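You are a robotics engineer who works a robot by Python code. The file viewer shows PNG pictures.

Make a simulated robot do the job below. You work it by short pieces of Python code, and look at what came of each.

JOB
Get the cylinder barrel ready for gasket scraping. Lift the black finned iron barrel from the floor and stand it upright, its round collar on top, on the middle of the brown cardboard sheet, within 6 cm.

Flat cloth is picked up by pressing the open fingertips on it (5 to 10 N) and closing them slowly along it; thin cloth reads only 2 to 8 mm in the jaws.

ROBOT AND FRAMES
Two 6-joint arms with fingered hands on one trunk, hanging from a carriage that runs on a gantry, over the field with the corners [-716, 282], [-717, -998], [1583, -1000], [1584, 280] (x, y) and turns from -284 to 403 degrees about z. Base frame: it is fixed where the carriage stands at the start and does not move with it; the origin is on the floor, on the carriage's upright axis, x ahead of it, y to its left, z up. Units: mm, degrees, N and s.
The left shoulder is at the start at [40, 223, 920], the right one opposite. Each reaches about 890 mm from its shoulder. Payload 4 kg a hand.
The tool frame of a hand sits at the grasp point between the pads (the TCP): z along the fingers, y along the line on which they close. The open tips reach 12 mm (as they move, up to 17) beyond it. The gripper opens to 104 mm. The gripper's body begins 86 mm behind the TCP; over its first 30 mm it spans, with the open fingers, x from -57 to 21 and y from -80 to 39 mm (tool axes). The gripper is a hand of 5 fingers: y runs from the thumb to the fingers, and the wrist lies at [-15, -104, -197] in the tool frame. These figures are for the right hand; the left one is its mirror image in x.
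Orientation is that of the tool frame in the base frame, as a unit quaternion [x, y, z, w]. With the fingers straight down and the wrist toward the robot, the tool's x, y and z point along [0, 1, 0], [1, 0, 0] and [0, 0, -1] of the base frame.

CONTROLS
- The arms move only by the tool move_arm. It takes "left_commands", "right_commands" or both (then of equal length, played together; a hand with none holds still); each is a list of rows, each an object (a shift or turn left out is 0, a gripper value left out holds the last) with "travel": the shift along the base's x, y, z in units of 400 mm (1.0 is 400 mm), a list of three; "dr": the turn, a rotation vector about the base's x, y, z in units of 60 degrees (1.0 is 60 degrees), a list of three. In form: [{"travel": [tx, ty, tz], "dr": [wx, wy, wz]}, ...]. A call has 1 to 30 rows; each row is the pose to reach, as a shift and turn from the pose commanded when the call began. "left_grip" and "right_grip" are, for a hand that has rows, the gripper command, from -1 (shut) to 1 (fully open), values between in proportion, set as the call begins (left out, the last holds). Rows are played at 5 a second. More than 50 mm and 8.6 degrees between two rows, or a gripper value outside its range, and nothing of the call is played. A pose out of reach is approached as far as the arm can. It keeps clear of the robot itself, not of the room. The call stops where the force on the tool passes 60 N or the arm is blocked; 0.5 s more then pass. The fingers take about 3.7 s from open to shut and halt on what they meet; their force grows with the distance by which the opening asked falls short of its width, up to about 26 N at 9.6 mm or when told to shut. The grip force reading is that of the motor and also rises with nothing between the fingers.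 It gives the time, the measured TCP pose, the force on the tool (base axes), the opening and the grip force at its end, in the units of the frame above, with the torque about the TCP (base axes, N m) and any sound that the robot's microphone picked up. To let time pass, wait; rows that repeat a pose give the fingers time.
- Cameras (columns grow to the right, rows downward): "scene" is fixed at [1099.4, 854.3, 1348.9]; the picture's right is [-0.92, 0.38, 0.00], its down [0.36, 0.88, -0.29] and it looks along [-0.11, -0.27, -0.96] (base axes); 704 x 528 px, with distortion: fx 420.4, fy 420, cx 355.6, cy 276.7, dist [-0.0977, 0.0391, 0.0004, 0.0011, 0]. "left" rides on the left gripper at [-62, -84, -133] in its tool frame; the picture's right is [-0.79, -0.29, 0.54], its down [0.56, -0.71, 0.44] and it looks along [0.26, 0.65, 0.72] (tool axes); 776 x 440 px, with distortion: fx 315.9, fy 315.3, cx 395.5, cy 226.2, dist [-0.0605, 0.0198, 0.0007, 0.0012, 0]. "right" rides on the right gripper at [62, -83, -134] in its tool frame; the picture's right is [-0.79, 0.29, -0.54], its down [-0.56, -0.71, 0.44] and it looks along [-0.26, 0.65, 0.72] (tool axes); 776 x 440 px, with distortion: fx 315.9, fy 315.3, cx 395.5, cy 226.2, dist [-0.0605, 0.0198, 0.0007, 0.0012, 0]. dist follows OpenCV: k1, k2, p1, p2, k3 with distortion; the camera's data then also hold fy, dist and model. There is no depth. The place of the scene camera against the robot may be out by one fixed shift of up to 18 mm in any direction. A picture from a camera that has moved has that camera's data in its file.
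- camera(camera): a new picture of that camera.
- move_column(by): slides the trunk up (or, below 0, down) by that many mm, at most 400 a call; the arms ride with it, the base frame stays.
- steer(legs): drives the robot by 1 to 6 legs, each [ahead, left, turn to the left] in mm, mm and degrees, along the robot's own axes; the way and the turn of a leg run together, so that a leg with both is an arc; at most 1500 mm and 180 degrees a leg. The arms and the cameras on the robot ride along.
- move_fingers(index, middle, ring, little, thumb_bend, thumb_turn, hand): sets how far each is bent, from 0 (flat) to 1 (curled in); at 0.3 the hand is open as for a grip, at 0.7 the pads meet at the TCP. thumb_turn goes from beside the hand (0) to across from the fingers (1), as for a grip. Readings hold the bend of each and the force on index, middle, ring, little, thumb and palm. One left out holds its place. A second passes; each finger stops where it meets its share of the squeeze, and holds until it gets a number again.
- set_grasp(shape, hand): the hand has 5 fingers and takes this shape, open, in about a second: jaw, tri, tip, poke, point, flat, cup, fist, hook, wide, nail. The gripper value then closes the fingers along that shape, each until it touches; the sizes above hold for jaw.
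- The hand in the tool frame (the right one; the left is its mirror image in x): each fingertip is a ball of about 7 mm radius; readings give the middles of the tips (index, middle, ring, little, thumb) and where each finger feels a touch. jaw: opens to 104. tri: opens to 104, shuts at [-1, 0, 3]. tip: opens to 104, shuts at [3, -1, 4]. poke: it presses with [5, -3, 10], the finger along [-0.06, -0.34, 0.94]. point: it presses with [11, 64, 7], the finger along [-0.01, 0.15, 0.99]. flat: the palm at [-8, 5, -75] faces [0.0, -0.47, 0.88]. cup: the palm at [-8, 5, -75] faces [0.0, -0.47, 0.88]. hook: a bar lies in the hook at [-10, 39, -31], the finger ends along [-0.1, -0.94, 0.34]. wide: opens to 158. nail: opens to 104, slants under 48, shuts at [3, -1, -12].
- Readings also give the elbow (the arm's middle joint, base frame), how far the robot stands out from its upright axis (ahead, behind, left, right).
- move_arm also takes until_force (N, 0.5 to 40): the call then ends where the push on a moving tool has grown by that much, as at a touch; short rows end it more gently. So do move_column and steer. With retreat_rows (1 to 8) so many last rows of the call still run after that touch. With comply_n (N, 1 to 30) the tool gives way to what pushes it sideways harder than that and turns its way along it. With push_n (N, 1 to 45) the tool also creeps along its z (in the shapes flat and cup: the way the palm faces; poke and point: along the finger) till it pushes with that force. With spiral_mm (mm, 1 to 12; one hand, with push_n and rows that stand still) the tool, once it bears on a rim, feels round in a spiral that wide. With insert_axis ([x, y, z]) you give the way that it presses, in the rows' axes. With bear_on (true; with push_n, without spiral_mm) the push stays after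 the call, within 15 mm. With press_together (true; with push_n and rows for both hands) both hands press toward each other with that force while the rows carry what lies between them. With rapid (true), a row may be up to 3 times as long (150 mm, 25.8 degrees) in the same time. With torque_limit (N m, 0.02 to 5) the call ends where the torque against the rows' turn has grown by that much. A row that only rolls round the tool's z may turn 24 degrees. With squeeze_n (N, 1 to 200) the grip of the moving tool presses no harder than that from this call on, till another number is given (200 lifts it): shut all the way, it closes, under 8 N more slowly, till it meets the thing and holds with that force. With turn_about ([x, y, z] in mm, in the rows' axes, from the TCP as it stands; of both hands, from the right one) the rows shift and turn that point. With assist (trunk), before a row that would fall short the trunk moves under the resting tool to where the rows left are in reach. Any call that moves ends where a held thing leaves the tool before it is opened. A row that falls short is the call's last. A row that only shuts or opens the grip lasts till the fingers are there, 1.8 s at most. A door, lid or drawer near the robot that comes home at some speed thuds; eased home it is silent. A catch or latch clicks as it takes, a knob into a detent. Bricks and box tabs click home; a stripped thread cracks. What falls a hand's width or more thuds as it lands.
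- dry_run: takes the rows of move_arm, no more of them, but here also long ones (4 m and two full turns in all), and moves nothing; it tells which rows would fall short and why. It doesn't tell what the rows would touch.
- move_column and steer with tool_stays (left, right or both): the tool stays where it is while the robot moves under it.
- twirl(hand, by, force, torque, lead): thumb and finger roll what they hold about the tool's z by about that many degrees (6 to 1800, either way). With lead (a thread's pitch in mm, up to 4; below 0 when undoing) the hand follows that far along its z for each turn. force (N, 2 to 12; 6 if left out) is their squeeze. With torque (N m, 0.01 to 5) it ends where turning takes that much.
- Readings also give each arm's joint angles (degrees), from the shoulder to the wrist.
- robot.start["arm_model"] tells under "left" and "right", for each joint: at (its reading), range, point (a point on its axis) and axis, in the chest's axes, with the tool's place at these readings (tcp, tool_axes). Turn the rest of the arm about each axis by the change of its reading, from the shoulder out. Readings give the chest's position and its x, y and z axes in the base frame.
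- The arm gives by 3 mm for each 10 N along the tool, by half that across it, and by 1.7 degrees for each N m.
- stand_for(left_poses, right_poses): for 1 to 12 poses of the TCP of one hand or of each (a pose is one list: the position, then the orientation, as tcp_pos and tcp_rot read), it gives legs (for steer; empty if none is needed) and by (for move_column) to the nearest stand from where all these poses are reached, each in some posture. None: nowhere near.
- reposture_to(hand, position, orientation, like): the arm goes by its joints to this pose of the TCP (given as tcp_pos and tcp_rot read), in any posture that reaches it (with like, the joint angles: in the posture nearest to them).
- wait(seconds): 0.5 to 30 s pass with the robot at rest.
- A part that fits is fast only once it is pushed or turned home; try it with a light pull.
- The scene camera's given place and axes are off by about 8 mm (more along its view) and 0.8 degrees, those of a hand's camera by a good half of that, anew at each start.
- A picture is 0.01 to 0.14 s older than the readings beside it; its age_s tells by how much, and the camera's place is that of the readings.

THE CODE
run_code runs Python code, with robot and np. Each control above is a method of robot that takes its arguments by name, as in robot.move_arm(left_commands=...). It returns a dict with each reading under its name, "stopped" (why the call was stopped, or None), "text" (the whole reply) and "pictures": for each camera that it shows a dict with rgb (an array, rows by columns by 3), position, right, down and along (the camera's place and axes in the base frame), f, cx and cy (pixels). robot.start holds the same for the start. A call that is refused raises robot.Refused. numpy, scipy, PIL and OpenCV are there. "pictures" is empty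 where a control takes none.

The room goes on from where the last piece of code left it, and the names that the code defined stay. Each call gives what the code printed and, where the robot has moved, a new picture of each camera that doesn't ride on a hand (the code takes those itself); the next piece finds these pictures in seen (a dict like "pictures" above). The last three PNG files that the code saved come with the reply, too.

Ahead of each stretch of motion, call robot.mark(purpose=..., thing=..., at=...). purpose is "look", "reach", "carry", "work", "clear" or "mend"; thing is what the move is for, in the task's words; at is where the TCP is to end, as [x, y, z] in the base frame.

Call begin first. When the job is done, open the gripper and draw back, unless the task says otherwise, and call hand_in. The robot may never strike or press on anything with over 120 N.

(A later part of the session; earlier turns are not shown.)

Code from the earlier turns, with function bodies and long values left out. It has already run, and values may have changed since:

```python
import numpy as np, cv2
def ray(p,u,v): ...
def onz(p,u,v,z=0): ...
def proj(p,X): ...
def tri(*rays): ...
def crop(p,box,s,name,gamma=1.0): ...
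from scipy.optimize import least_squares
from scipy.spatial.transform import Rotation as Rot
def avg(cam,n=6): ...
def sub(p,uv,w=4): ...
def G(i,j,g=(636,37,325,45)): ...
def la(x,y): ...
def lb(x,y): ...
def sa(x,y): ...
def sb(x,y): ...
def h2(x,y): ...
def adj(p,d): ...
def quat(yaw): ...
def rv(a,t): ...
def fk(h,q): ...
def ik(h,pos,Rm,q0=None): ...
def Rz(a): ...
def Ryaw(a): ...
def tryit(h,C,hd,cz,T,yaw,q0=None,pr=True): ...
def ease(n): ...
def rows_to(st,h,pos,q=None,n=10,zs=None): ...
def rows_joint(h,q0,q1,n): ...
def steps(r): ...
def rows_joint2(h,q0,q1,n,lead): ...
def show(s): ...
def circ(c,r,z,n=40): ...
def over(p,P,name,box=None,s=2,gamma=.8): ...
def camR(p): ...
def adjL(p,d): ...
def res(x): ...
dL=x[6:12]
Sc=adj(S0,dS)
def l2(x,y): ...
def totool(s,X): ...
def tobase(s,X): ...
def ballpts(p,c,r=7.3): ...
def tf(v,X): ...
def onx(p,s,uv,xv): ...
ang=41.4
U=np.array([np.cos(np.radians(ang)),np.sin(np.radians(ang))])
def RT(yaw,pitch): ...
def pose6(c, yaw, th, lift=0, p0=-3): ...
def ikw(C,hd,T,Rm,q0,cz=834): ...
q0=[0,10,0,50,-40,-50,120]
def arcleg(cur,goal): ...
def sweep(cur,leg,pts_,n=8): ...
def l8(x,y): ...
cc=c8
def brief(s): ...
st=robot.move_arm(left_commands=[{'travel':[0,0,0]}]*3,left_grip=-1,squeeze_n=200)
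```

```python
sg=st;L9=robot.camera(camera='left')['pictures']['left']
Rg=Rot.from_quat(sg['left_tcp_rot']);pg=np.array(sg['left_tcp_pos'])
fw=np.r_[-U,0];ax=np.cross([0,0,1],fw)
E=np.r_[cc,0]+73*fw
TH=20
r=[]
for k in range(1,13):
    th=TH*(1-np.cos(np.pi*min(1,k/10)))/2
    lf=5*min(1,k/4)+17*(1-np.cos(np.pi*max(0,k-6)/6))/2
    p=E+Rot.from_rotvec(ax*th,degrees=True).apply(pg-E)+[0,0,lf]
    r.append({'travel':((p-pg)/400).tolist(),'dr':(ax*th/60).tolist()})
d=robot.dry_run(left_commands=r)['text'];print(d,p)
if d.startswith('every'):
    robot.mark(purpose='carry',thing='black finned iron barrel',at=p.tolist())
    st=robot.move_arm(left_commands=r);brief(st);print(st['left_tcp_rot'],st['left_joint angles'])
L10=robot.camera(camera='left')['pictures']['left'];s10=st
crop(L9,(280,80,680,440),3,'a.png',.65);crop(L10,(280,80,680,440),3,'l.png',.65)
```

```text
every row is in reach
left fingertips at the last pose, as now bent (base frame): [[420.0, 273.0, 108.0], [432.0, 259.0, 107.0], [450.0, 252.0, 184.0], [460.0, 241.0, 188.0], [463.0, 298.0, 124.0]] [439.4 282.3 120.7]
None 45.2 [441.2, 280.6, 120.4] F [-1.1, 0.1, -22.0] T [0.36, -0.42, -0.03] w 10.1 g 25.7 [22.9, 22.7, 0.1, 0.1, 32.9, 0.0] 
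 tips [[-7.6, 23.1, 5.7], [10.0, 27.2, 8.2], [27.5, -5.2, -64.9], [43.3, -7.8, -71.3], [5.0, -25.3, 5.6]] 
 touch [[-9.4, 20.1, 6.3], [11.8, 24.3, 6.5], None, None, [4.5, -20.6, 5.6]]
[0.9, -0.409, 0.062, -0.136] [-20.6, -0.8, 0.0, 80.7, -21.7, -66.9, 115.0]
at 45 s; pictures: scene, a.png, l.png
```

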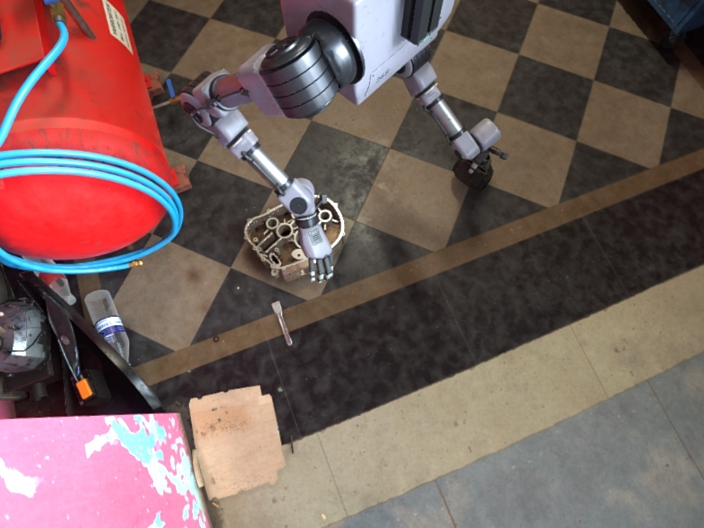

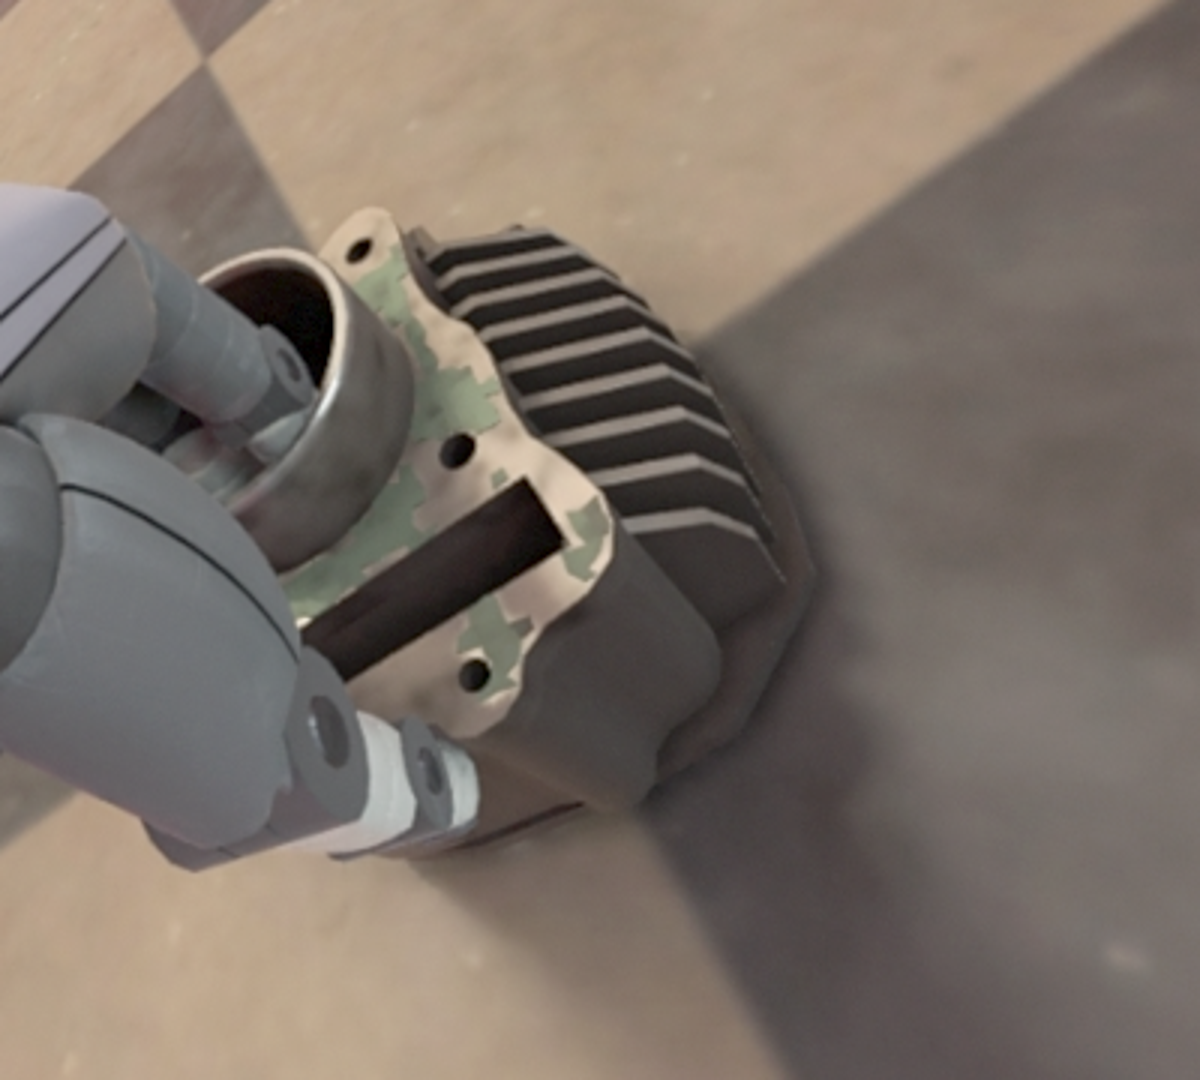

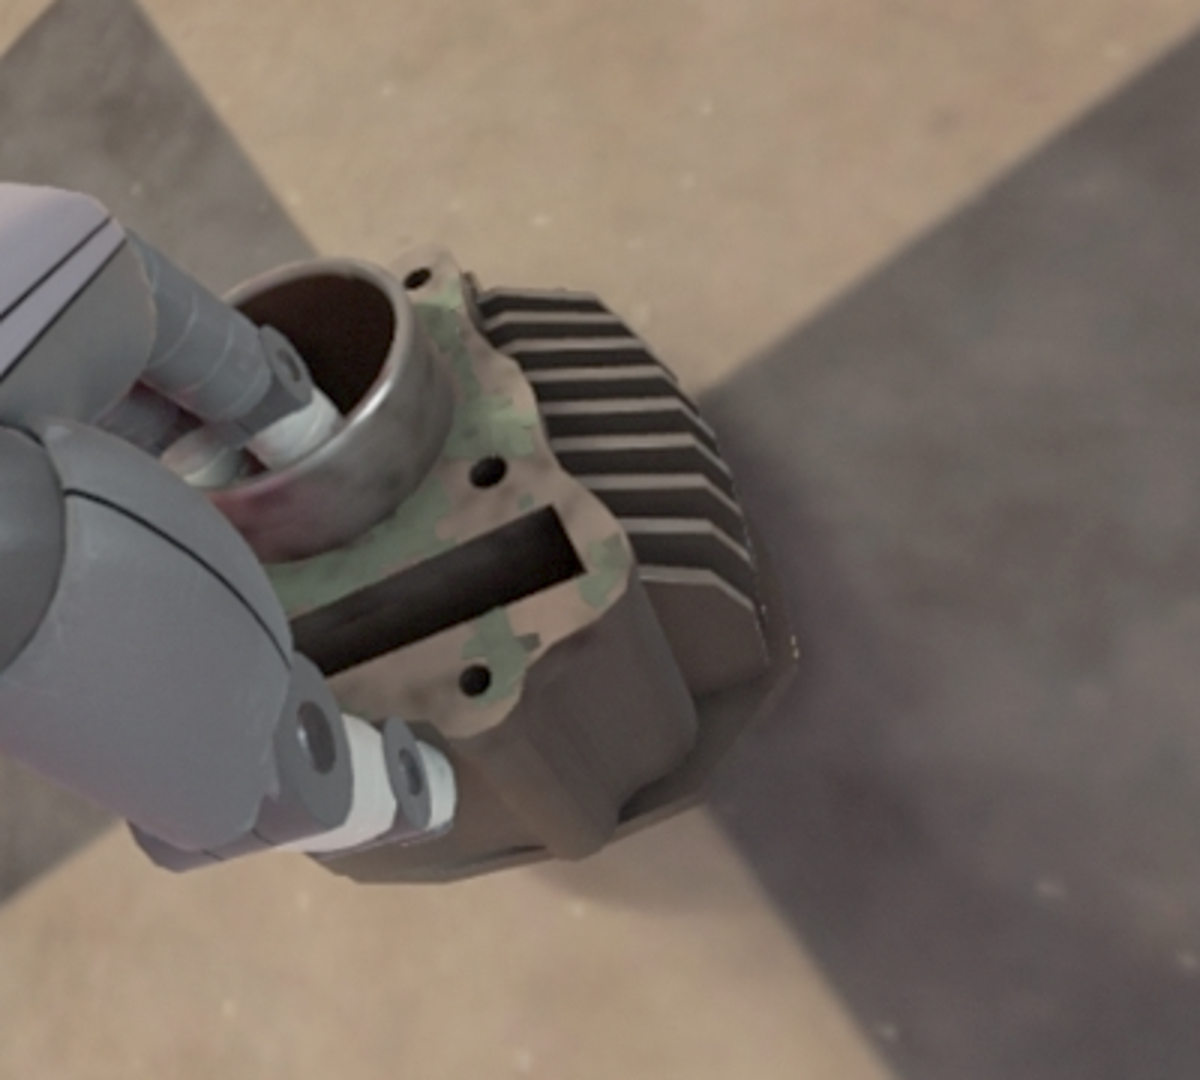

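```python
A9=[((358,250),70),((457,451),70),((526,477),70),((567,542),70),((474,675),70),((783,579),3),((817,575),2),((660,768),3)]
A10=[(417,277),(488,471),(553,505),(586,571),(475,680),(769,662),(798,661),(620,822)]
C9=adjL(L9,dL);X9=np.array([onz(C9,*l8(*c),z) for c,z in A9])
B0=np.r_[cc,0];RB0=Rot.from_euler('z',ang,degrees=True)
MB=RB0.inv().apply(X9-B0);print(MB)
base=np.array([[-73,-30,0],[-73,30,0],[-58,60,0],[0,70,0],[52,66,0],[72,30,0],[78,15,0],[72,-30,0],[52,-66,0],[0,-70,0],[-58,-60,0]],float)
def bpose(P_,s,A,M=None,prior=None):
    M=MB if M is None else M
    C=adjL(P_,dL);Uv=np.array([l8(*c) for c in A])
    Rt=Rot.from_quat(s['left_tcp_rot']);dR=Rt*Rg.inv();R0_=dR*RB0;t0=np.array(s['left_tcp_pos'])+dR.apply(B0-pg)
    f=lambda v:(proj(C,(Rot.from_rotvec(v[3:],degrees=True)*R0_).apply(M)+t0+v[:3])-Uv).ravel()
    z=least_squares(f,np.zeros(6));Rb=Rot.from_rotvec(z.x[3:],degrees=True)*R0_;tb=t0+z.x[:3]
    print('err',round(np.abs(z.fun).max(),2),'turn in hand (tool axes)',Rt.inv().apply(z.x[3:]),'axis',np.round(Rb.apply([0,0,1])*100),'tilt',round(np.degrees(np.arccos(Rb.apply([0,0,1])[2])),1),'base centre',tb,'\n base z',(Rb.apply(base)+tb)[:,2])
    if s.get('left_touch'): print(' touches on barrel',[Rb.inv().apply(tobase(s,t)-tb) for t in s['left_touch'] if t is not None])
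    return Rb,tb
_=bpose(L9,sg,[c for c,z in A9])
Rb,tb=bpose(L10,s10,A10)
```

```text
[[-31.9  32.2  70. ]
 [ 32.   32.   70. ]
 [ 44.8  40.3  70. ]
 [ 59.3  41.   70. ]
 [ 70.3  19.1  70. ]
 [ 51.3  65.5   3. ]
 [ 53.7  71.3   2. ]
 [ 72.3  25.4   3. ]]
err 0.01 turn in hand (tool axes) [ 0. -0. -0.] axis [ -0.  -0. 100.] tilt 0.0 base centre [426.6 269.2  -0. ] 
 base z [-0. -0. -0. -0. -0. -0. -0. -0. -0. -0. -0.]
 touches on barrel [array([25.8, 10.1, 56.4]), array([ 25.2, -10.7,  55.1]), array([68.1, -0.2, 54.3])]
err 0.76 turn in hand (tool axes) [4.9 9.2 5.1] axis [-42. -14.  90.] tilt 26.4 base centre [432.9 263.1  39.8] 
 base z [12.3  4.9  7.7 31.2 54.  66.9 71.3 74.3 70.2 48.4 22.4]
 touches on barrel [array([28.4,  8.4, 64.2]), array([ 25.9, -12.8,  60.9]), array([69.8, -1.3, 57.3])]
at 45 s; pictures: none, as the robot has not moved
```

```python
st=robot.move_arm(left_commands=[{'travel':[0,0,35*s/400]} for s in ease(6)]);brief(st)
L11=robot.camera(camera='left')['pictures']['left'];s11=st
def track(Pa,Pb,A):
    g=[cv2.resize(cv2.cvtColor((255*(q['rgb']/255.)**.6).astype(np.uint8),cv2.COLOR_RGB2GRAY)[80:440,280:680],None,fx=3,fy=3,interpolation=cv2.INTER_CUBIC) for q in (Pa,Pb)]
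    out=[];sc=[]
    for x_,y_ in A:
        x_,y_=int(x_),int(y_);T=g[0][y_-21:y_+22,x_-21:x_+22];W=g[1][y_-66:y_+67,x_-66:x_+67]
        m=cv2.matchTemplate(W,T,cv2.TM_CCOEFF_NORMED);_,v,_,l=cv2.minMaxLoc(m);out.append((x_+l[0]-45,y_+l[1]-45));sc.append(round(v,2))
    print((np.array(out)-A).tolist(),sc);return out
A11=track(L10,L11,A10);Rb,tb=bpose(L11,s11,A11)
crop(L11,(280,80,680,440),3,'l.png',.65)
```

```text
None 46.7 [441.2, 280.6, 154.7] F [0.8, -0.2, -22.2] T [0.34, -0.4, -0.02] w 10.0 g 25.6 [22.8, 22.7, 0.0, 0.0, 33.0, 0.0] 
 tips [[-7.6, 23.1, 5.7], [10.0, 27.2, 8.2], [27.5, -5.2, -64.9], [43.3, -7.8, -71.3], [5.0, -25.3, 5.6]] 
 touch [[-9.0, 20.8, 5.7], [12.3, 23.4, 7.0], None, None, [5.5, -21.1, 5.3]]
[[1, 1], [0, 1], [0, 1], [0, 1], [0, 0], [0, 2], [0, 5], [-1, 2]] [0.99, 0.99, 1.0, 1.0, 1.0, 0.92, 0.78, 0.99]
err 0.83 turn in hand (tool axes) [5.2 9.4 5.1] axis [-43. -14.  89.] tilt 26.8 base centre [434.2 263.8  76.2] 
 base z [ 48.5  40.9  43.6  67.4  90.4 103.6 108.1 111.2 107.1  85.1  58.8]
 touches on barrel [array([25.9,  8. , 63.5]), array([ 24.8, -12.9,  58.8]), array([68.4, -2.1, 55.8])]
at 47 s; pictures: scene, l.png
```

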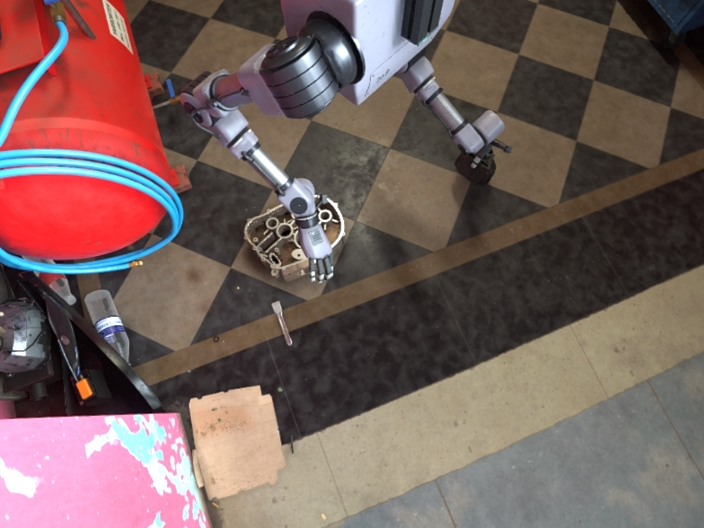

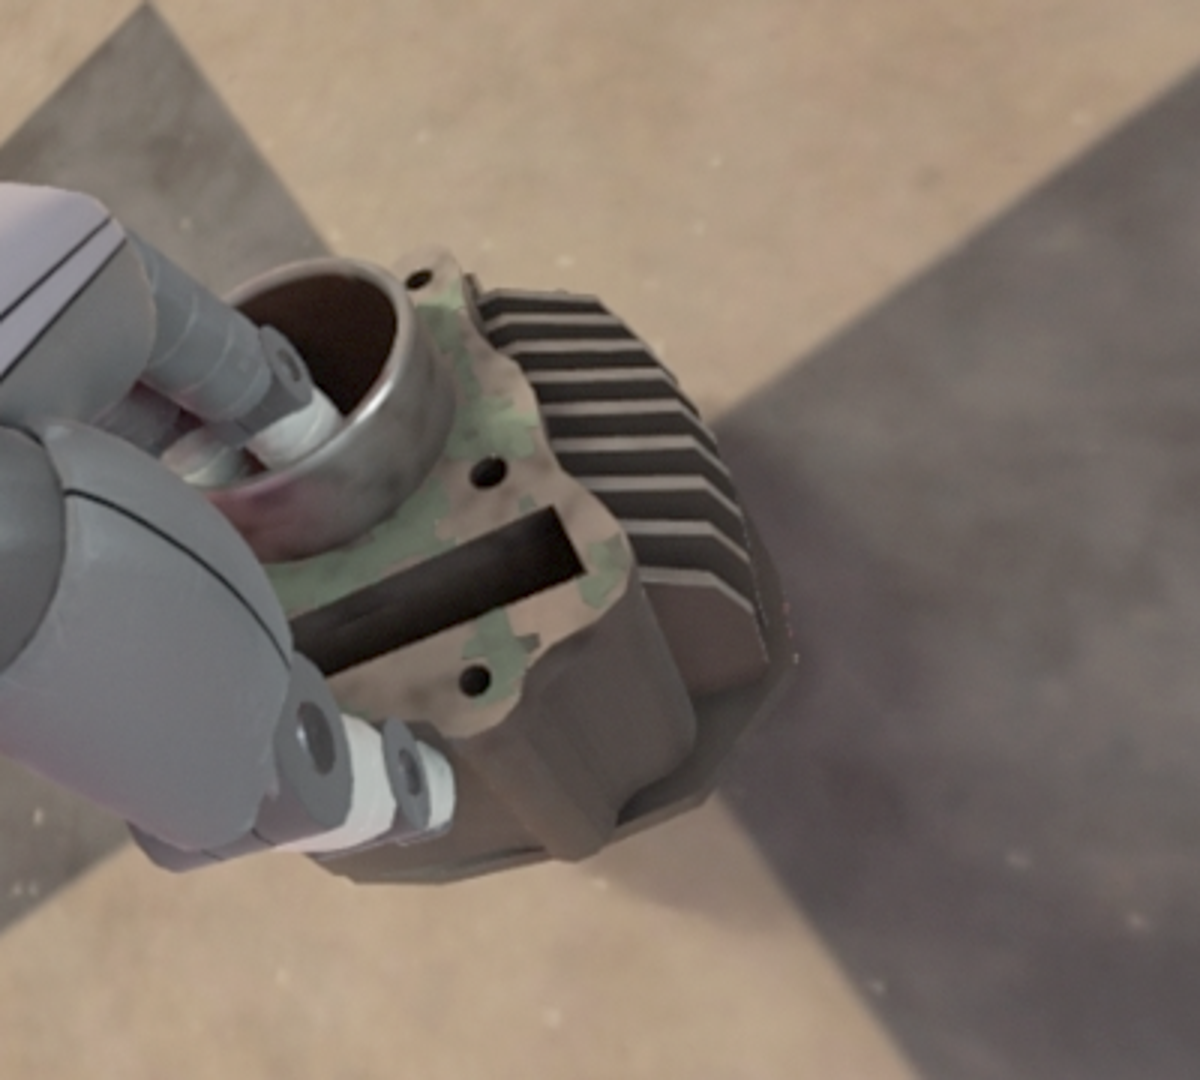

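```python
cb=np.array([onz(Sc,*sb(*c),3) for c in [(178,292),(600,212),(610,272),(662,265),(750,700),(703,722),(690,805),(298,900),(218,600)]])
m=cv2.moments(cb[:,:2].astype(np.float32));print(m['m10']/m['m00'],m['m01']/m['m00'],cv2.minAreaRect(cb[:,:2].astype(np.float32)))
goal=np.array([1480,807.])
def inhand(s,Rb,tb): return Rb.inv()*Rot.from_quat(s['left_tcp_rot']),Rb.inv().apply(np.array(s['left_tcp_pos'])-tb)
Rbt,pbt=inhand(s11,Rb,tb)
def placed(yaw,z=3):
    R=Rot.from_euler('z',yaw+180,degrees=True);return np.r_[goal,z]+R.apply(pbt),R*Rbt
for C,hd in [((1150,268),-5),((1170,270),-12),((1180,270),-18)]:
    for yaw in (55,70,85):
        for z in (3,90):
            T,R_=placed(yaw,z);q,e,P=ikw(C,hd,T,R_.as_matrix(),q0);print(C,hd,yaw,z,T,q,round(e,1),P[5])
cur=st['robot x, y, heading'];mid=[890,235,15];end=[1165,268,-12]
legs=[arcleg(cur,mid),arcleg(mid,end)];print(legs)
PP=[(145,-330),(120,-375),(-290,-310),(205,360)]
sweep(cur,legs[0],PP);sweep(mid,legs[1],PP,4)
```

```text
1481.5321994968883 806.988251063347 ((1479.44287109375, 806.3455200195312), (307.34912109375, 257.5354919433594), 82.14176940917969)
(1150, 268) -5 55 3 [1452.7  767.5   67.7] [ -8.9  20.8   0.   29.7 -99.2 -18.9 172. ] 3.5 [1347.9  677.9  246.7]
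(1150, 268) -5 55 90 [1452.7  767.5  154.7] [-24.8  21.5   0.   66.1 -49.8 -29.1 123.4] 0.0 [1346.4  679.4  330.6]
(1150, 268) -5 70 3 [1463.9  761.8   67.7] [ -3.8  15.6   0.   27.3 -75.7 -28.5 156.6] 0.0 [1383.9  649.2  243.6]
(1150, 268) -5 70 90 [1463.9  761.8  154.7] [-19.5  17.1   0.   66.8 -43.3 -43.3 122.5] 0.0 [1384.   649.1  330.6]
(1150, 268) -5 85 3 [1476.1  759.2   67.7] [  4.1  12.4   0.   20.7 -63.  -37.6 153.8] 0.0 [1428.1  629.7  243.6]
(1150, 268) -5 85 90 [1476.1  759.2  154.7] [-12.8  14.1   0.   63.9 -39.6 -55.9 126.3] 0.0 [1428.1  629.7  330.6]
(1170, 270) -12 55 3 [1452.7  767.5   67.7] [-18.6  21.5   0.   35.4 -89.6 -22.2 172. ] 7.7 [1350.7  676.   250. ]
(1170, 270) -12 55 90 [1452.7  767.5  154.7] [-34.5  24.1   0.   67.9 -53.8 -31.1 138.6] 0.0 [1346.4  679.4  330.6]
(1170, 270) -12 70 3 [1463.9  761.8   67.7] [-13.5  17.    0.   33.8 -69.1 -30.7 159.8] 0.0 [1384.   649.2  243.6]
(1170, 270) -12 70 90 [1463.9  761.8  154.7] [-29.3  19.9   0.   70.4 -42.  -45.1 132.7] 0.0 [1383.9  649.1  330.6]
(1170, 270) -12 85 3 [1476.1  759.2   67.7] [ -7.1  14.2   0.   31.8 -53.3 -40.6 153.3] 0.0 [1428.1  629.7  243.6]
(1170, 270) -12 85 90 [1476.1  759.2  154.7] [-22.7  17.4   0.   69.5 -35.1 -57.9 133.7] 0.0 [1428.1  629.7  330.6]
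(1180, 270) -18 55 3 [1452.7  767.5   67.7] [-25.1  21.4   0.   38.7 -82.2 -24.9 172. ] 14.4 [1355.3  672.8  254.9]
(1180, 270) -18 55 90 [1452.7  767.5  154.7] [-41.   25.    0.   67.7 -56.8 -32.6 150.4] 0.0 [1346.4  679.4  330.6]
(1180, 270) -18 70 3 [1463.9  761.8   67.7] [-19.6  17.8   0.   35.7 -66.4 -31.8 165.3] 0.0 [1384.   649.2  243.6]
(1180, 270) -18 70 90 [1463.9  761.8  154.7] [-36.2  21.3   0.   71.6 -41.4 -45.9 141.5] 0.0 [1383.9  649.2  330.6]
(1180, 270) -18 85 3 [1476.1  759.2   67.7] [-13.9  15.4   0.   35.9 -48.4 -41.7 156.6] 0.0 [1428.1  629.7  243.6]
(1180, 270) -18 85 90 [1476.1  759.2  154.7] [-30.   19.5   0.   72.1 -31.8 -58.8 140.7] 0.0 [1428.1  629.7  330.6]
[[38.81750215556166, -68.39853719891192, -100.50000000000001], [278.3378560102967, 26.03021443557762, -27.0]]
[828. 237.] 103 [[1117.0, 452.0], [1166.0, 437.0], [1195.0, 23.0], [431.0, 356.0]]
[836. 242.] 90 [[1165.0, 390.0], [1210.0, 365.0], [1148.0, -46.0], [474.0, 445.0]]
[845. 246.] 78 [[1198.0, 318.0], [1237.0, 284.0], [1086.0, -103.0], [536.0, 523.0]]
[854. 248.] 65 [[1215.0, 242.0], [1245.0, 200.0], [1014.0, -145.0], [613.0, 585.0]]
[864. 248.] 53 [[1214.0, 163.0], [1235.0, 116.0], [935.0, -171.0], [702.0, 629.0]]
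[874. 246.] 40 [[1197.0, 87.0], [1207.0, 36.0], [852.0, -178.0], [798.0, 653.0]]
[882. 241.] 28 [[1164.0, 16.0], [1162.0, -36.0], [769.0, -168.0], [898.0, 655.0]]
[890. 235.] 15 [[1115.0, -46.0], [1103.0, -96.0], [690.0, -139.0], [995.0, 636.0]]
[957. 255.] 8 [[1148.0, -50.0], [1129.0, -99.0], [714.0, -93.0], [1108.0, 641.0]]
[1026.  268.] 2 [[1179.0, -58.0], [1155.0, -104.0], [744.0, -50.0], [1221.0, 633.0]]
[1095.  272.] -5 [[1209.0, -70.0], [1180.0, -112.0], [778.0, -10.0], [1332.0, 612.0]]
[1165.  268.] -12 [[1238.0, -85.0], [1204.0, -124.0], [817.0, 25.0], [1440.0, 578.0]]
at 47 s; pictures: none, as the robot has not moved
```

```python
end=[1160,268,-9];legs=[arcleg(cur,mid),arcleg(mid,end)]
robot.mark(purpose='carry',thing='black finned iron barrel, to the cardboard sheet',at=placed(80)[0].tolist())
st=robot.steer(legs=legs);show(st)
L12=robot.camera(camera='left')['pictures']['left'];s12=st
A12=track(L11,L12,A11);Rb,tb=bpose(L12,s12,A12)
crop(L12,(0,0,776,440),2,'l.png',.8)
```

```text
stopped None
time: 53.4
left_tcp_pos: [1412.4, 560.2, 155.3]
left_tcp_rot: [-0.07, 0.986, -0.15, 0.008]
left_ft_force: [0.2, 1.3, -22.7]
left_wrist_torque: [-0.52, -0.07, -0.01]
left_grip_width: 9.9
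left_gripper_force: 25.9
left_shape: tri
left_bend: [0.54, 0.52, 1.0, 1.0, 0.67, 1.0]
left_finger forces: [22.7, 22.8, 0.0, 0.0, 32.3, 0.0]
left_fingertips: [[-8.4, 25.0, 6.7], [10.0, 27.2, 8.2], [27.5, -5.2, -64.9], [43.3, -7.8, -71.3], [6.2, -25.0, 4.7]]
left_touch: [[-8.7, 20.2, 6.1], [11.6, 23.6, 7.9], -, -, [4.7, -20.7, 6.7]]
left_joint angles: [-23.3, -1.0, 0.0, 89.9, -20.9, -73.3, 112.4]
left_elbow: [1118.6, 498.3, 505.6]
trunk travel left (down, up): [-7.0, 793.0]
robot x, y, heading: [1155.7, 269.7, -7.3]
stands out: [306.0, 302.0, 381.0, 371.0]
chest position: [1156.9, 271.9, 834.9]
chest axes: [[0.9914, -0.131, -0.0003], [0.131, 0.9914, -0.0009], [0.0005, 0.0008, 1.0]]
[[4, 3], [1, 1], [0, 3], [-2, 2], [-3, 1], [-12, 11], [8, 17], [-2, 4]] [0.98, 0.97, 0.99, 0.99, 0.98, 0.68, 0.6, 0.98]
err 2.75 turn in hand (tool axes) [ 6.2 10.2  6.1] axis [13. 45. 88.] tilt 28.0 base centre [1401.5  574.4   76. ] 
 base z [ 47.3  39.1  41.8  66.5  90.4 104.3 109.1 112.5 108.4  85.6  58.1]
 touches on barrel [array([27.2,  7.6, 63.7]), array([ 25.4, -12.4,  58.6]), array([68.5, -0.6, 54.6])]
at 53 s; pictures: scene, l.png
```

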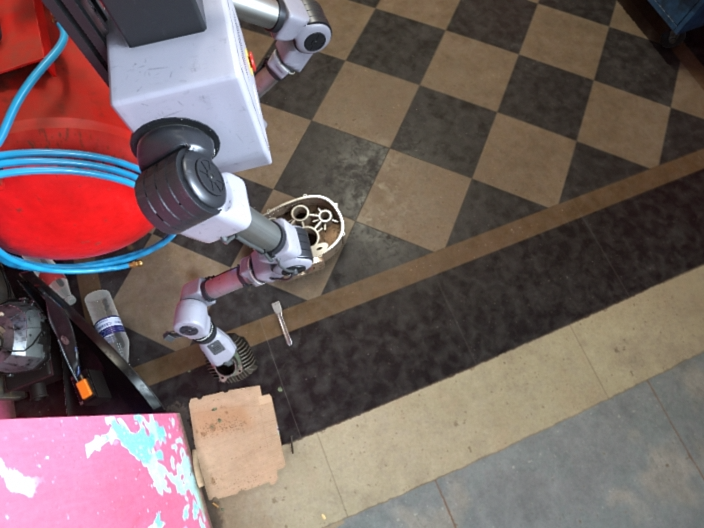

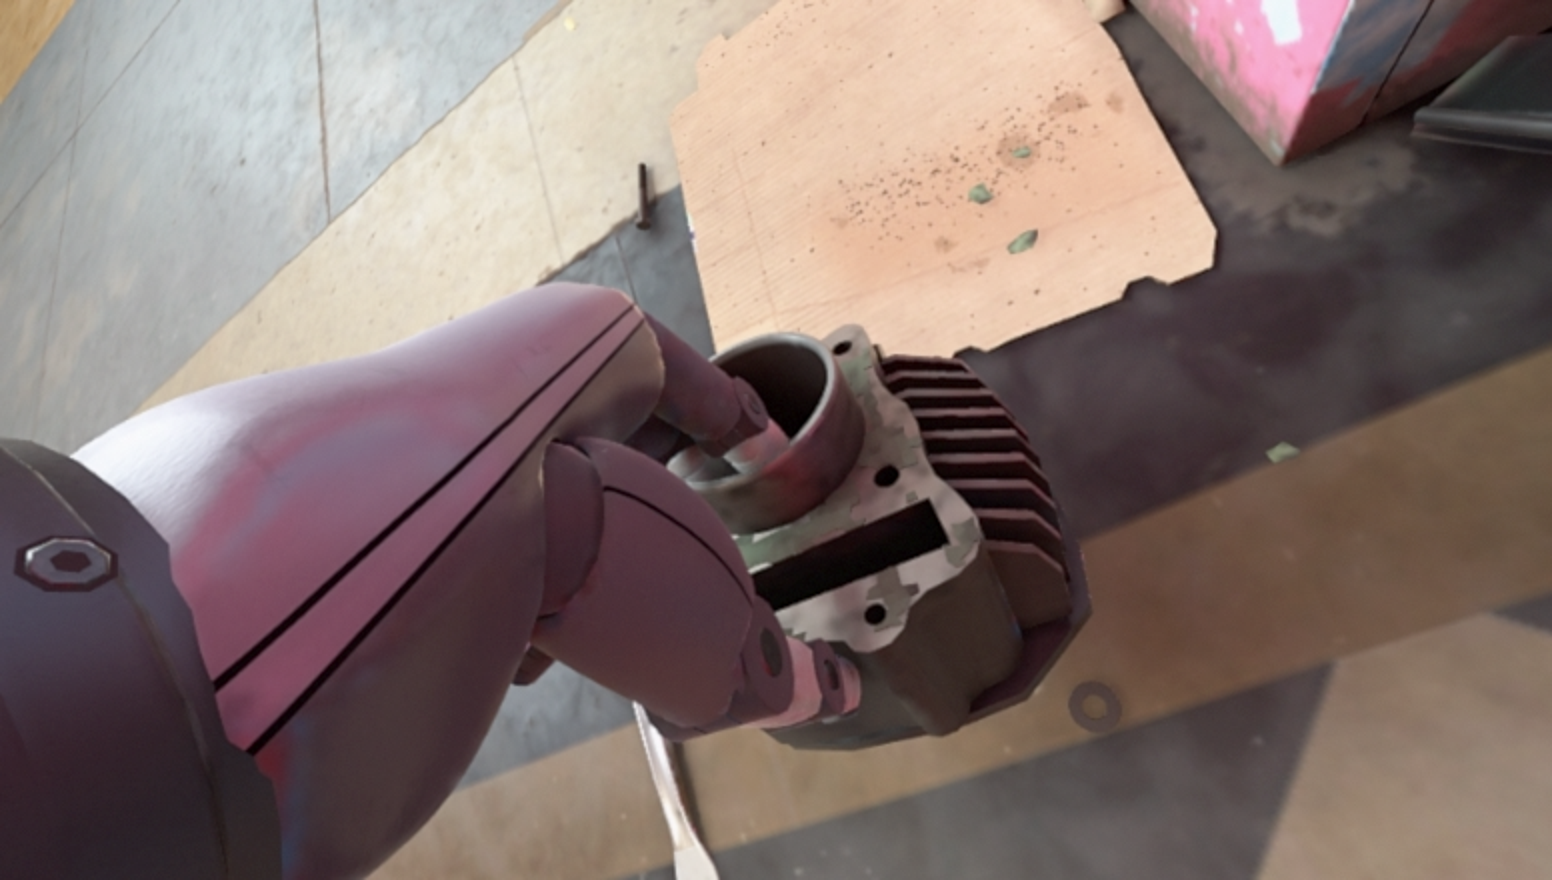

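```python
C12=adjL(L12,dL)
D=[]
for a,b in [((1023,240),(326,355)),((979,193),(357,422)),((1019,152),(314,461)),((1140,281),(235,294)),((697,90),(703,722)),((670,115),(750,700))]:
    X,Y=onz(C12,*h2(*a),4),onz(Sc,*sb(*b),4);D.append(X-Y);print(X,Y)
print(np.mean(D,0),'pillar',onz(C12,*h2(1281,165)))
A12[5]=((1067/2-280)*3,(604/2-80)*3);A12[6]=((1090/2-280)*3,(604/2-80)*3)
Rb,tb=bpose(L12,s12,A12);Rbt,pbt=inhand(s12,Rb,tb)
def split(Rb):
    a=Rb.apply([0,0,1]);n=np.cross([0,0,1],a);tv=n/np.linalg.norm(n)*np.arccos(a[2])
    Y=Rot.from_rotvec(tv).inv()*Rb;return Y.as_rotvec(degrees=True)[2],Y.inv().apply(tv)
y0,tv=split(Rb);print(y0+180,np.degrees(tv))
eb=base[np.argmin(Rb.apply(base)[:,2])];print(eb)
yF=80-180.;eF=np.r_[goal,4]+Rot.from_euler('z',yF,degrees=True).apply(eb);e0=Rb.apply(eb)+tb
def toolpose(e,y,f):
    R=Rot.from_euler('z',y,degrees=True)*Rot.from_rotvec(tv*f);return e+R.apply(pbt-eb),R*Rbt
def row(s,p,R): return {'travel':((p-s['left_tcp_pos'])/400).tolist(),'dr':((R*Rot.from_quat(s['left_tcp_rot']).inv()).as_rotvec(degrees=True)/60).tolist()}
r=[]
for s in ease(14):
    e=e0+(eF+[0,0,8]-e0)*[s,s,s**3];r.append(row(st,*toolpose(e,y0+(yF-y0)*s,1-.12*s**2)))
rB=[row(st,*toolpose(eF,yF,f)) for f in (.7,.5,.3,.15,0)]
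print(steps(r),toolpose(eF,yF,0)[0]);print(robot.dry_run(left_commands=r+rB)['text'])
```

```text
[1526.3  699.6    4. ] [1518.  696.    4.]
[1520.3  737.7    4. ] [1512.8  734.     4. ]
[1547.7  746.9    4. ] [1539.8  744.6    4. ]
[1559.9  650.2    4. ] [1554.5  648.9    4. ]
[1399.2  938.8    4. ] [1392.6  936.1    4. ]
[1373.4  935.2    4. ] [1367.   934.7    4. ]
[7.  2.4 0. ] pillar [1635.7  670.1    0. ]
err 0.97 turn in hand (tool axes) [5.2 9.7 5.7] axis [12. 44. 89.] tilt 27.0 base centre [1401.4  575.8   74.2] 
 base z [ 46.4  38.5  41.1  65.   88.2 101.6 106.2 109.5 105.5  83.4  56.9]
 touches on barrel [array([28.3,  7.8, 65. ]), array([ 26.4, -12.1,  60.1]), array([69.6, -0.7, 56.7])]
90.86282310154797 [ -7.8 -25.9  -0. ]
[-73.  30.   0.]
(np.float64(27.234513359298788), np.float64(1.273363015905027), np.float64(-31.372694452132148)) [1471.9  757.9   70.8]
every row is in reach
left fingertips at the last pose, as now bent (base frame): [[1481.0, 782.0, 71.0], [1464.0, 786.0, 66.0], [1431.0, 747.0, 129.0], [1414.0, 746.0, 132.0], [1464.0, 734.0, 62.0]]
at 53 s; pictures: scene
```

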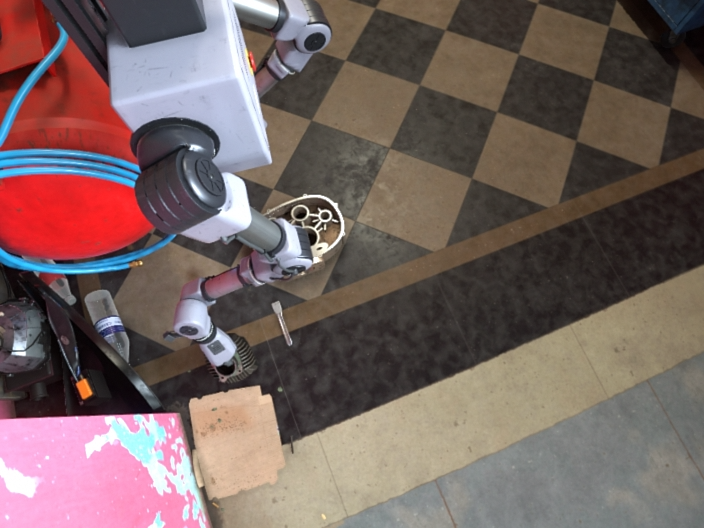

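```python
goal=np.array([1486,809.]);eF=np.r_[goal,4]+Rot.from_euler('z',yF,degrees=True).apply(eb)
r=[]
for s in ease(14):
    e=e0+(eF+[0,0,8]-e0)*[s,s,s**3];r.append(row(st,*toolpose(e,y0+(yF-y0)*s,1-.12*s**2)))
rB=[row(st,*toolpose(eF-[0,0,4],yF,f)) for f in (.7,.5,.3,.15,0)]
d=robot.dry_run(left_commands=r+rB)['text'];print(d)
if d.startswith('every'):
    robot.mark(purpose='carry',thing='black finned iron barrel, onto the middle of the cardboard sheet',at=toolpose(eF,yF,0)[0].tolist())
    st=robot.move_arm(left_commands=r);brief(st);print(st['left_joint angles'])
    L13=robot.camera(camera='left')['pictures']['left'];s13=st
    A13=track(L12,L13,A12);Rb,tb=bpose(L13,s13,A13)
    crop(L13,(0,0,776,440),2,'l.png',.8)
```

```text
every row is in reach
left fingertips at the last pose, as now bent (base frame): [[1487.0, 784.0, 67.0], [1470.0, 788.0, 62.0], [1437.0, 749.0, 125.0], [1420.0, 748.0, 128.0], [1470.0, 736.0, 58.0]]
None 56.6 [1492.7, 790.8, 124.4] F [-0.6, -0.4, -22.9] T [-0.61, 0.03, -0.04] w 9.9 g 26.3 [22.3, 23.1, 0.0, 0.0, 33.1, 0.0] 
 tips [[-8.4, 25.0, 6.7], [10.0, 27.2, 8.2], [27.5, -5.2, -64.9], [43.3, -7.8, -71.3], [6.2, -25.0, 4.7]] 
 touch [[-8.3, 20.5, 6.3], [12.1, 24.4, 8.3], None, None, [4.9, -20.8, 6.1]]
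[-7.5, 24.9, 0.0, 57.7, 2.7, -51.5, 96.2]
[[2.0, 2.0], [1.0, 2.0], [1.0, 1.0], [2.0, 1.0], [2.0, 0.0], [-1.5, 5.0], [-6.0, -12.0], [-1.0, 2.0]] [0.99, 0.99, 1.0, 0.99, 0.99, 0.89, 0.95, 0.99]
err 4.44 turn in hand (tool axes) [4.9 9.9 5.4] axis [19. 35. 92.] tilt 23.6 base centre [1488.1  813.    41.9] 
 base z [17.8 10.4 12.4 33.2 53.5 65.6 69.8 73.  69.9 50.6 27.3]
 touches on barrel [array([29.4,  5.7, 66.5]), array([ 26.9, -14.4,  61.3]), array([71.2, -3. , 59.1])]
at 57 s; pictures: scene, l.png
```

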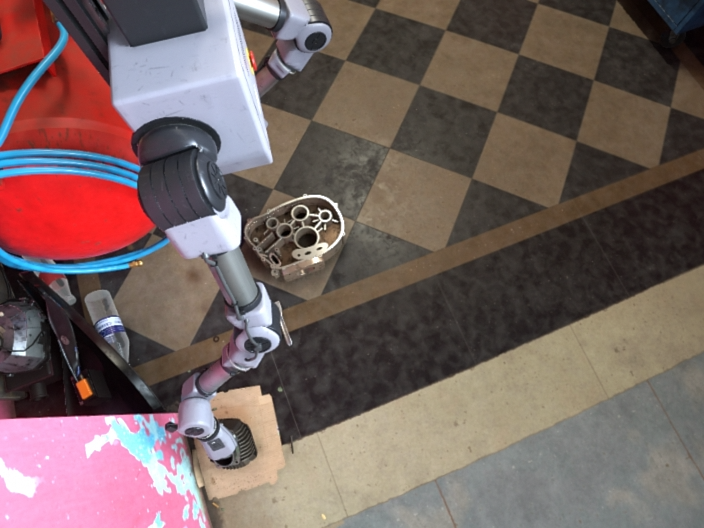

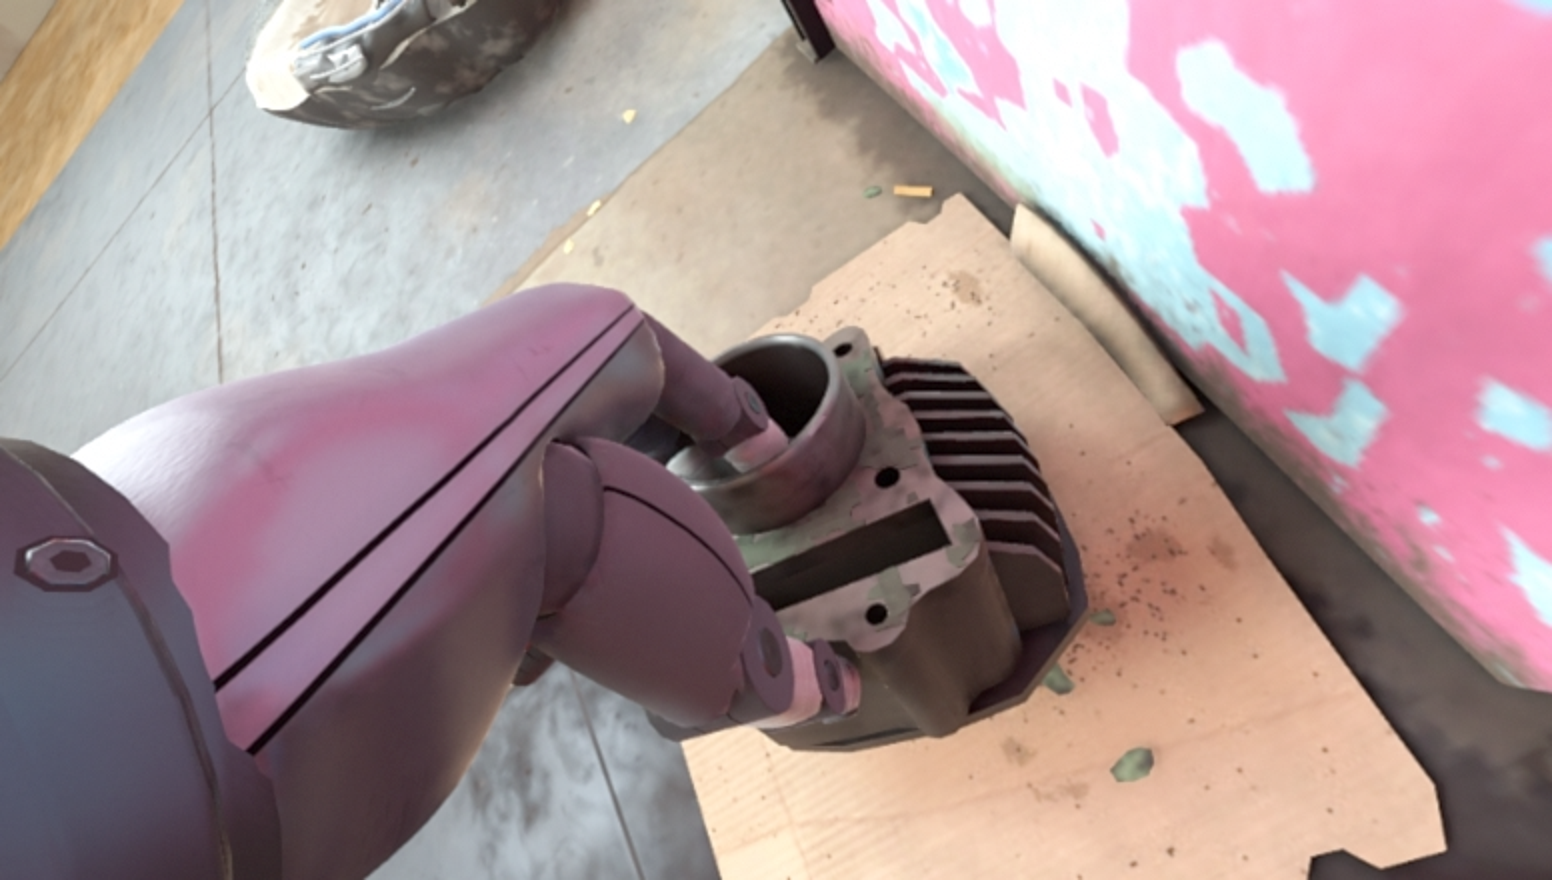

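```python
pa,Ra=toolpose(eF+[0,0,8],yF,.88);r=[]
for k,s in enumerate(ease(11),1):
    dz=8-7*min(1,k/4)-3.5*s**3
    p,R_=toolpose(eF+[0,0,dz],yF,.88*(1-s))
    r.append({'travel':((p-pa)/400).tolist(),'dr':((R_*Ra.inv()).as_rotvec(degrees=True)/60).tolist()})
st=robot.move_arm(left_commands=r);show(st)
L14=robot.camera(camera='left')['pictures']['left'];s14=st
A13[6]=A12[6]
A14=track(L13,L14,A13);Rb,tb=bpose(L14,s14,A14)
crop(L14,(0,0,776,440),2,'l.png',.8)
```

```text
stopped None
time: 59.3
left_tcp_pos: [1476.7, 758.8, 71.3]
left_tcp_rot: [0.038, 0.993, 0.064, 0.092]
left_ft_force: [-0.1, 0.4, -16.1]
left_wrist_torque: [-0.52, 0.05, 0.06]
left_grip_width: 9.9
left_gripper_force: 25.5
left_shape: tri
left_bend: [0.55, 0.53, 1.0, 1.0, 0.68, 1.0]
left_finger forces: [21.3, 19.5, 0.0, 0.0, 37.7, 0.0]
left_fingertips: [[-8.2, 24.1, 6.0], [10.0, 25.8, 8.5], [27.5, -5.2, -64.9], [43.3, -7.8, -71.3], [6.0, -26.5, 5.1]]
left_touch: [[-8.2, 20.7, 5.3], [12.2, 22.4, 6.9], -, -, [5.0, -21.0, 6.3]]
left_joint angles: [-3.4, 13.5, 0.0, 29.8, -60.9, -37.4, 151.5]
left_elbow: [1244.9, 568.4, 498.3]
left joints allow a turn about the tool's z of: [30.0, -50.0]
trunk travel left (down, up): [-7.0, 793.0]
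robot x, y, heading: [1155.7, 269.7, -7.3]
stands out: [310.0, 302.0, 576.0, 371.0]
chest position: [1156.8, 271.9, 835.0]
chest axes: [[0.9914, -0.131, -0.0004], [0.131, 0.9914, -0.0009], [0.0005, 0.0008, 1.0]]
[[-5.0, 0.0], [-2.0, 0.0], [-1.0, 0.0], [0.0, 0.0], [1.0, 2.0], [2.0, -6.0], [-23.0, 23.0], [-30.0, 17.0]] [0.99, 0.99, 1.0, 0.99, 0.99, 0.88, 0.88, 0.86]
err 5.66 turn in hand (tool axes) [ 5.2 13.6  5.3] axis [  7.  -1. 100.] tilt 4.0 base centre [1479.7  805.9    7.8] 
 base z [ 9.9  5.6  3.5  2.9  3.2  5.8  6.9 10.  12.5 12.8 12. ]
 touches on barrel [array([25.2,  7.1, 63.2]), array([ 24.8, -12.4,  56.8]), array([67.1, -1. , 53.6])]
at 60 s; pictures: scene, l.png
```

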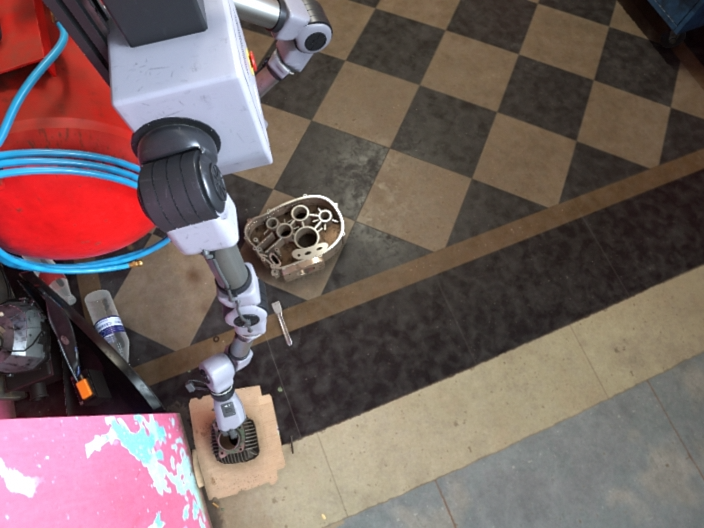

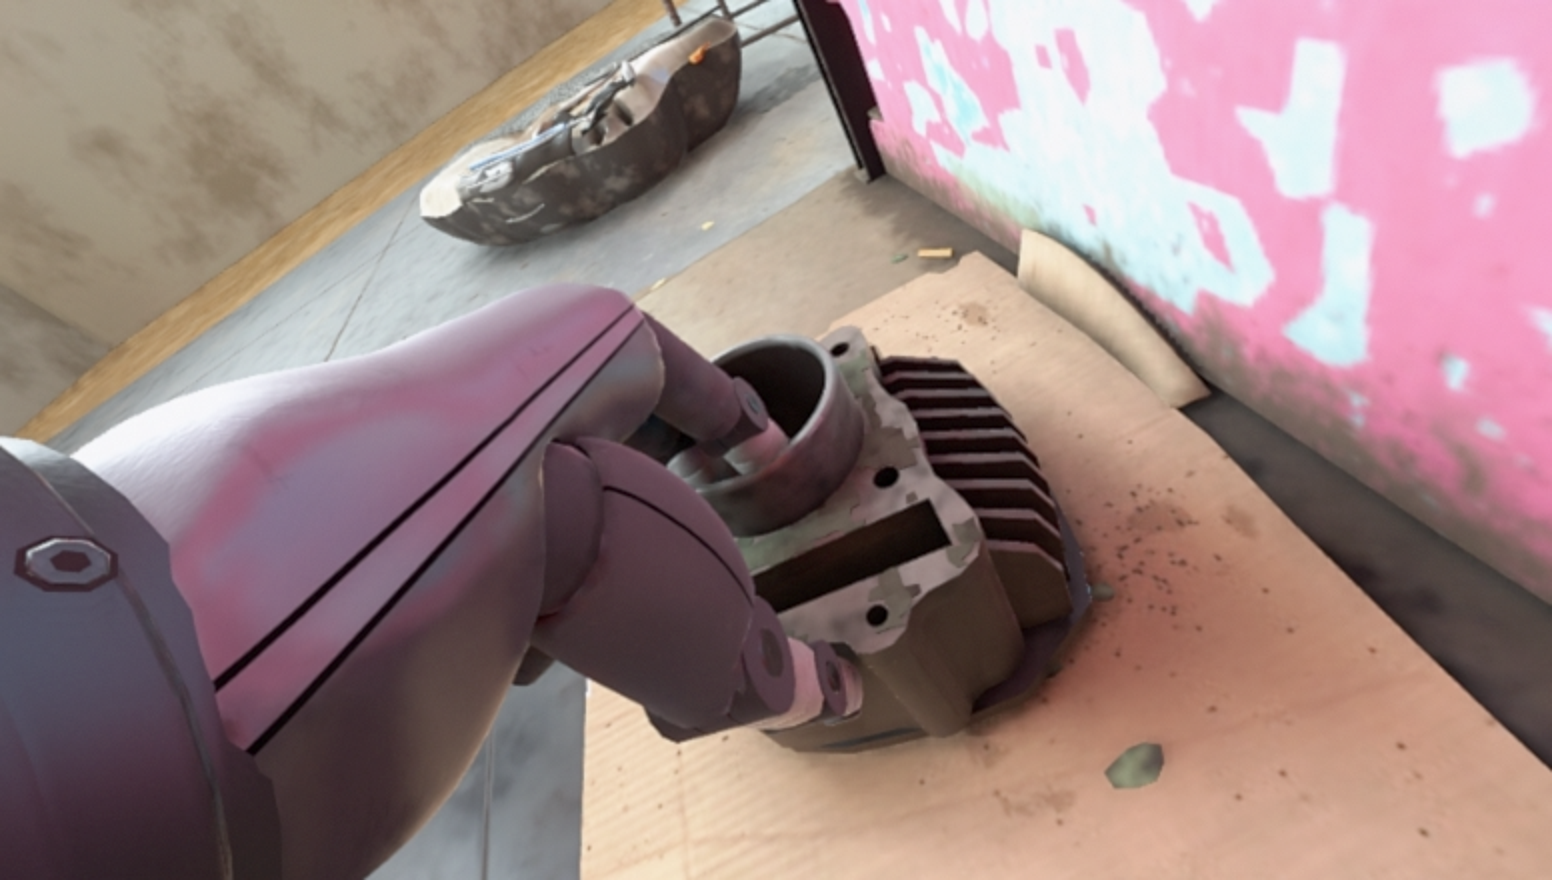

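```python
st=robot.move_arm(left_commands=[{'travel':[0,0,-z/400]} for z in (2,4,5.5,7,8.5)],until_force=14);brief(st);print(st['left_joint angles'])
```

```text
stopped in row 4 (left hand): the force on the tool changed by as much as was asked; the commanded pose now lies on the row's line, as far along as the tool got 63.4 [1475.1, 757.3, 69.8] F [-0.1, -0.2, -17.1] T [-0.55, 0.02, 0.01] w 10.9 g 26.2 [20.8, 20.2, 0.0, 0.1, 37.6, 0.0] 
 tips [[-8.2, 24.1, 6.0], [10.0, 25.8, 8.5], [27.5, -5.2, -64.9], [43.3, -7.8, -71.3], [6.0, -26.5, 5.1]] 
 touch [[-8.9, 20.1, 6.2], [12.3, 22.9, 7.0], None, None, [5.0, -22.5, 5.6]]
[-3.8, 13.5, 0.0, 30.5, -60.3, -37.5, 150.8]
at 63 s; pictures: scene
```

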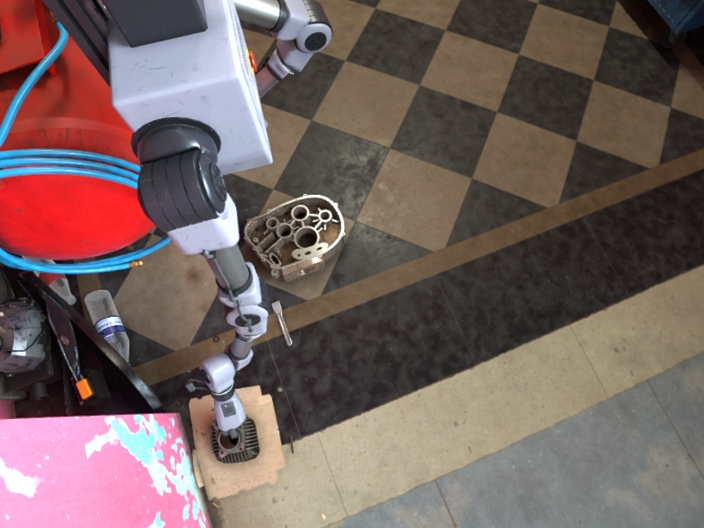

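```python
robot.mark(purpose='clear',thing='black finned iron barrel',at=[1410,640,220])
st=robot.move_arm(left_commands=[{'travel':[0,0,-2/400]}]*8,left_grip=0.27);brief(st);print(st['text'].split('\n')[-2:])
L15=robot.camera(camera='left')['pictures']['left'];crop(L15,(0,0,776,440),2,'l.png',.8)
```

```text
None 66.2 [1476.9, 758.7, 68.1] F [-0.67, -0.56, 0.36] T [0.03, 0.01, 0.0] w 67.3 g 0.0 [0.0, 0.1, 0.1, 0.0, 0.0, 0.0] 
 tips [[-9.1, 39.9, 4.1], [9.8, 40.3, 3.8], [26.2, -7.0, -56.4], [42.5, -9.3, -61.6], [0.0, -40.3, 3.0]] 
 touch None
['chest position: [1158.2, 273.4, 834.8]', 'chest axes: [[0.9914, -0.131, -0.0001], [0.131, 0.9914, -0.0001], [0.0001, 0.0, 1.0]]']
at 66 s; pictures: scene, l.png
```

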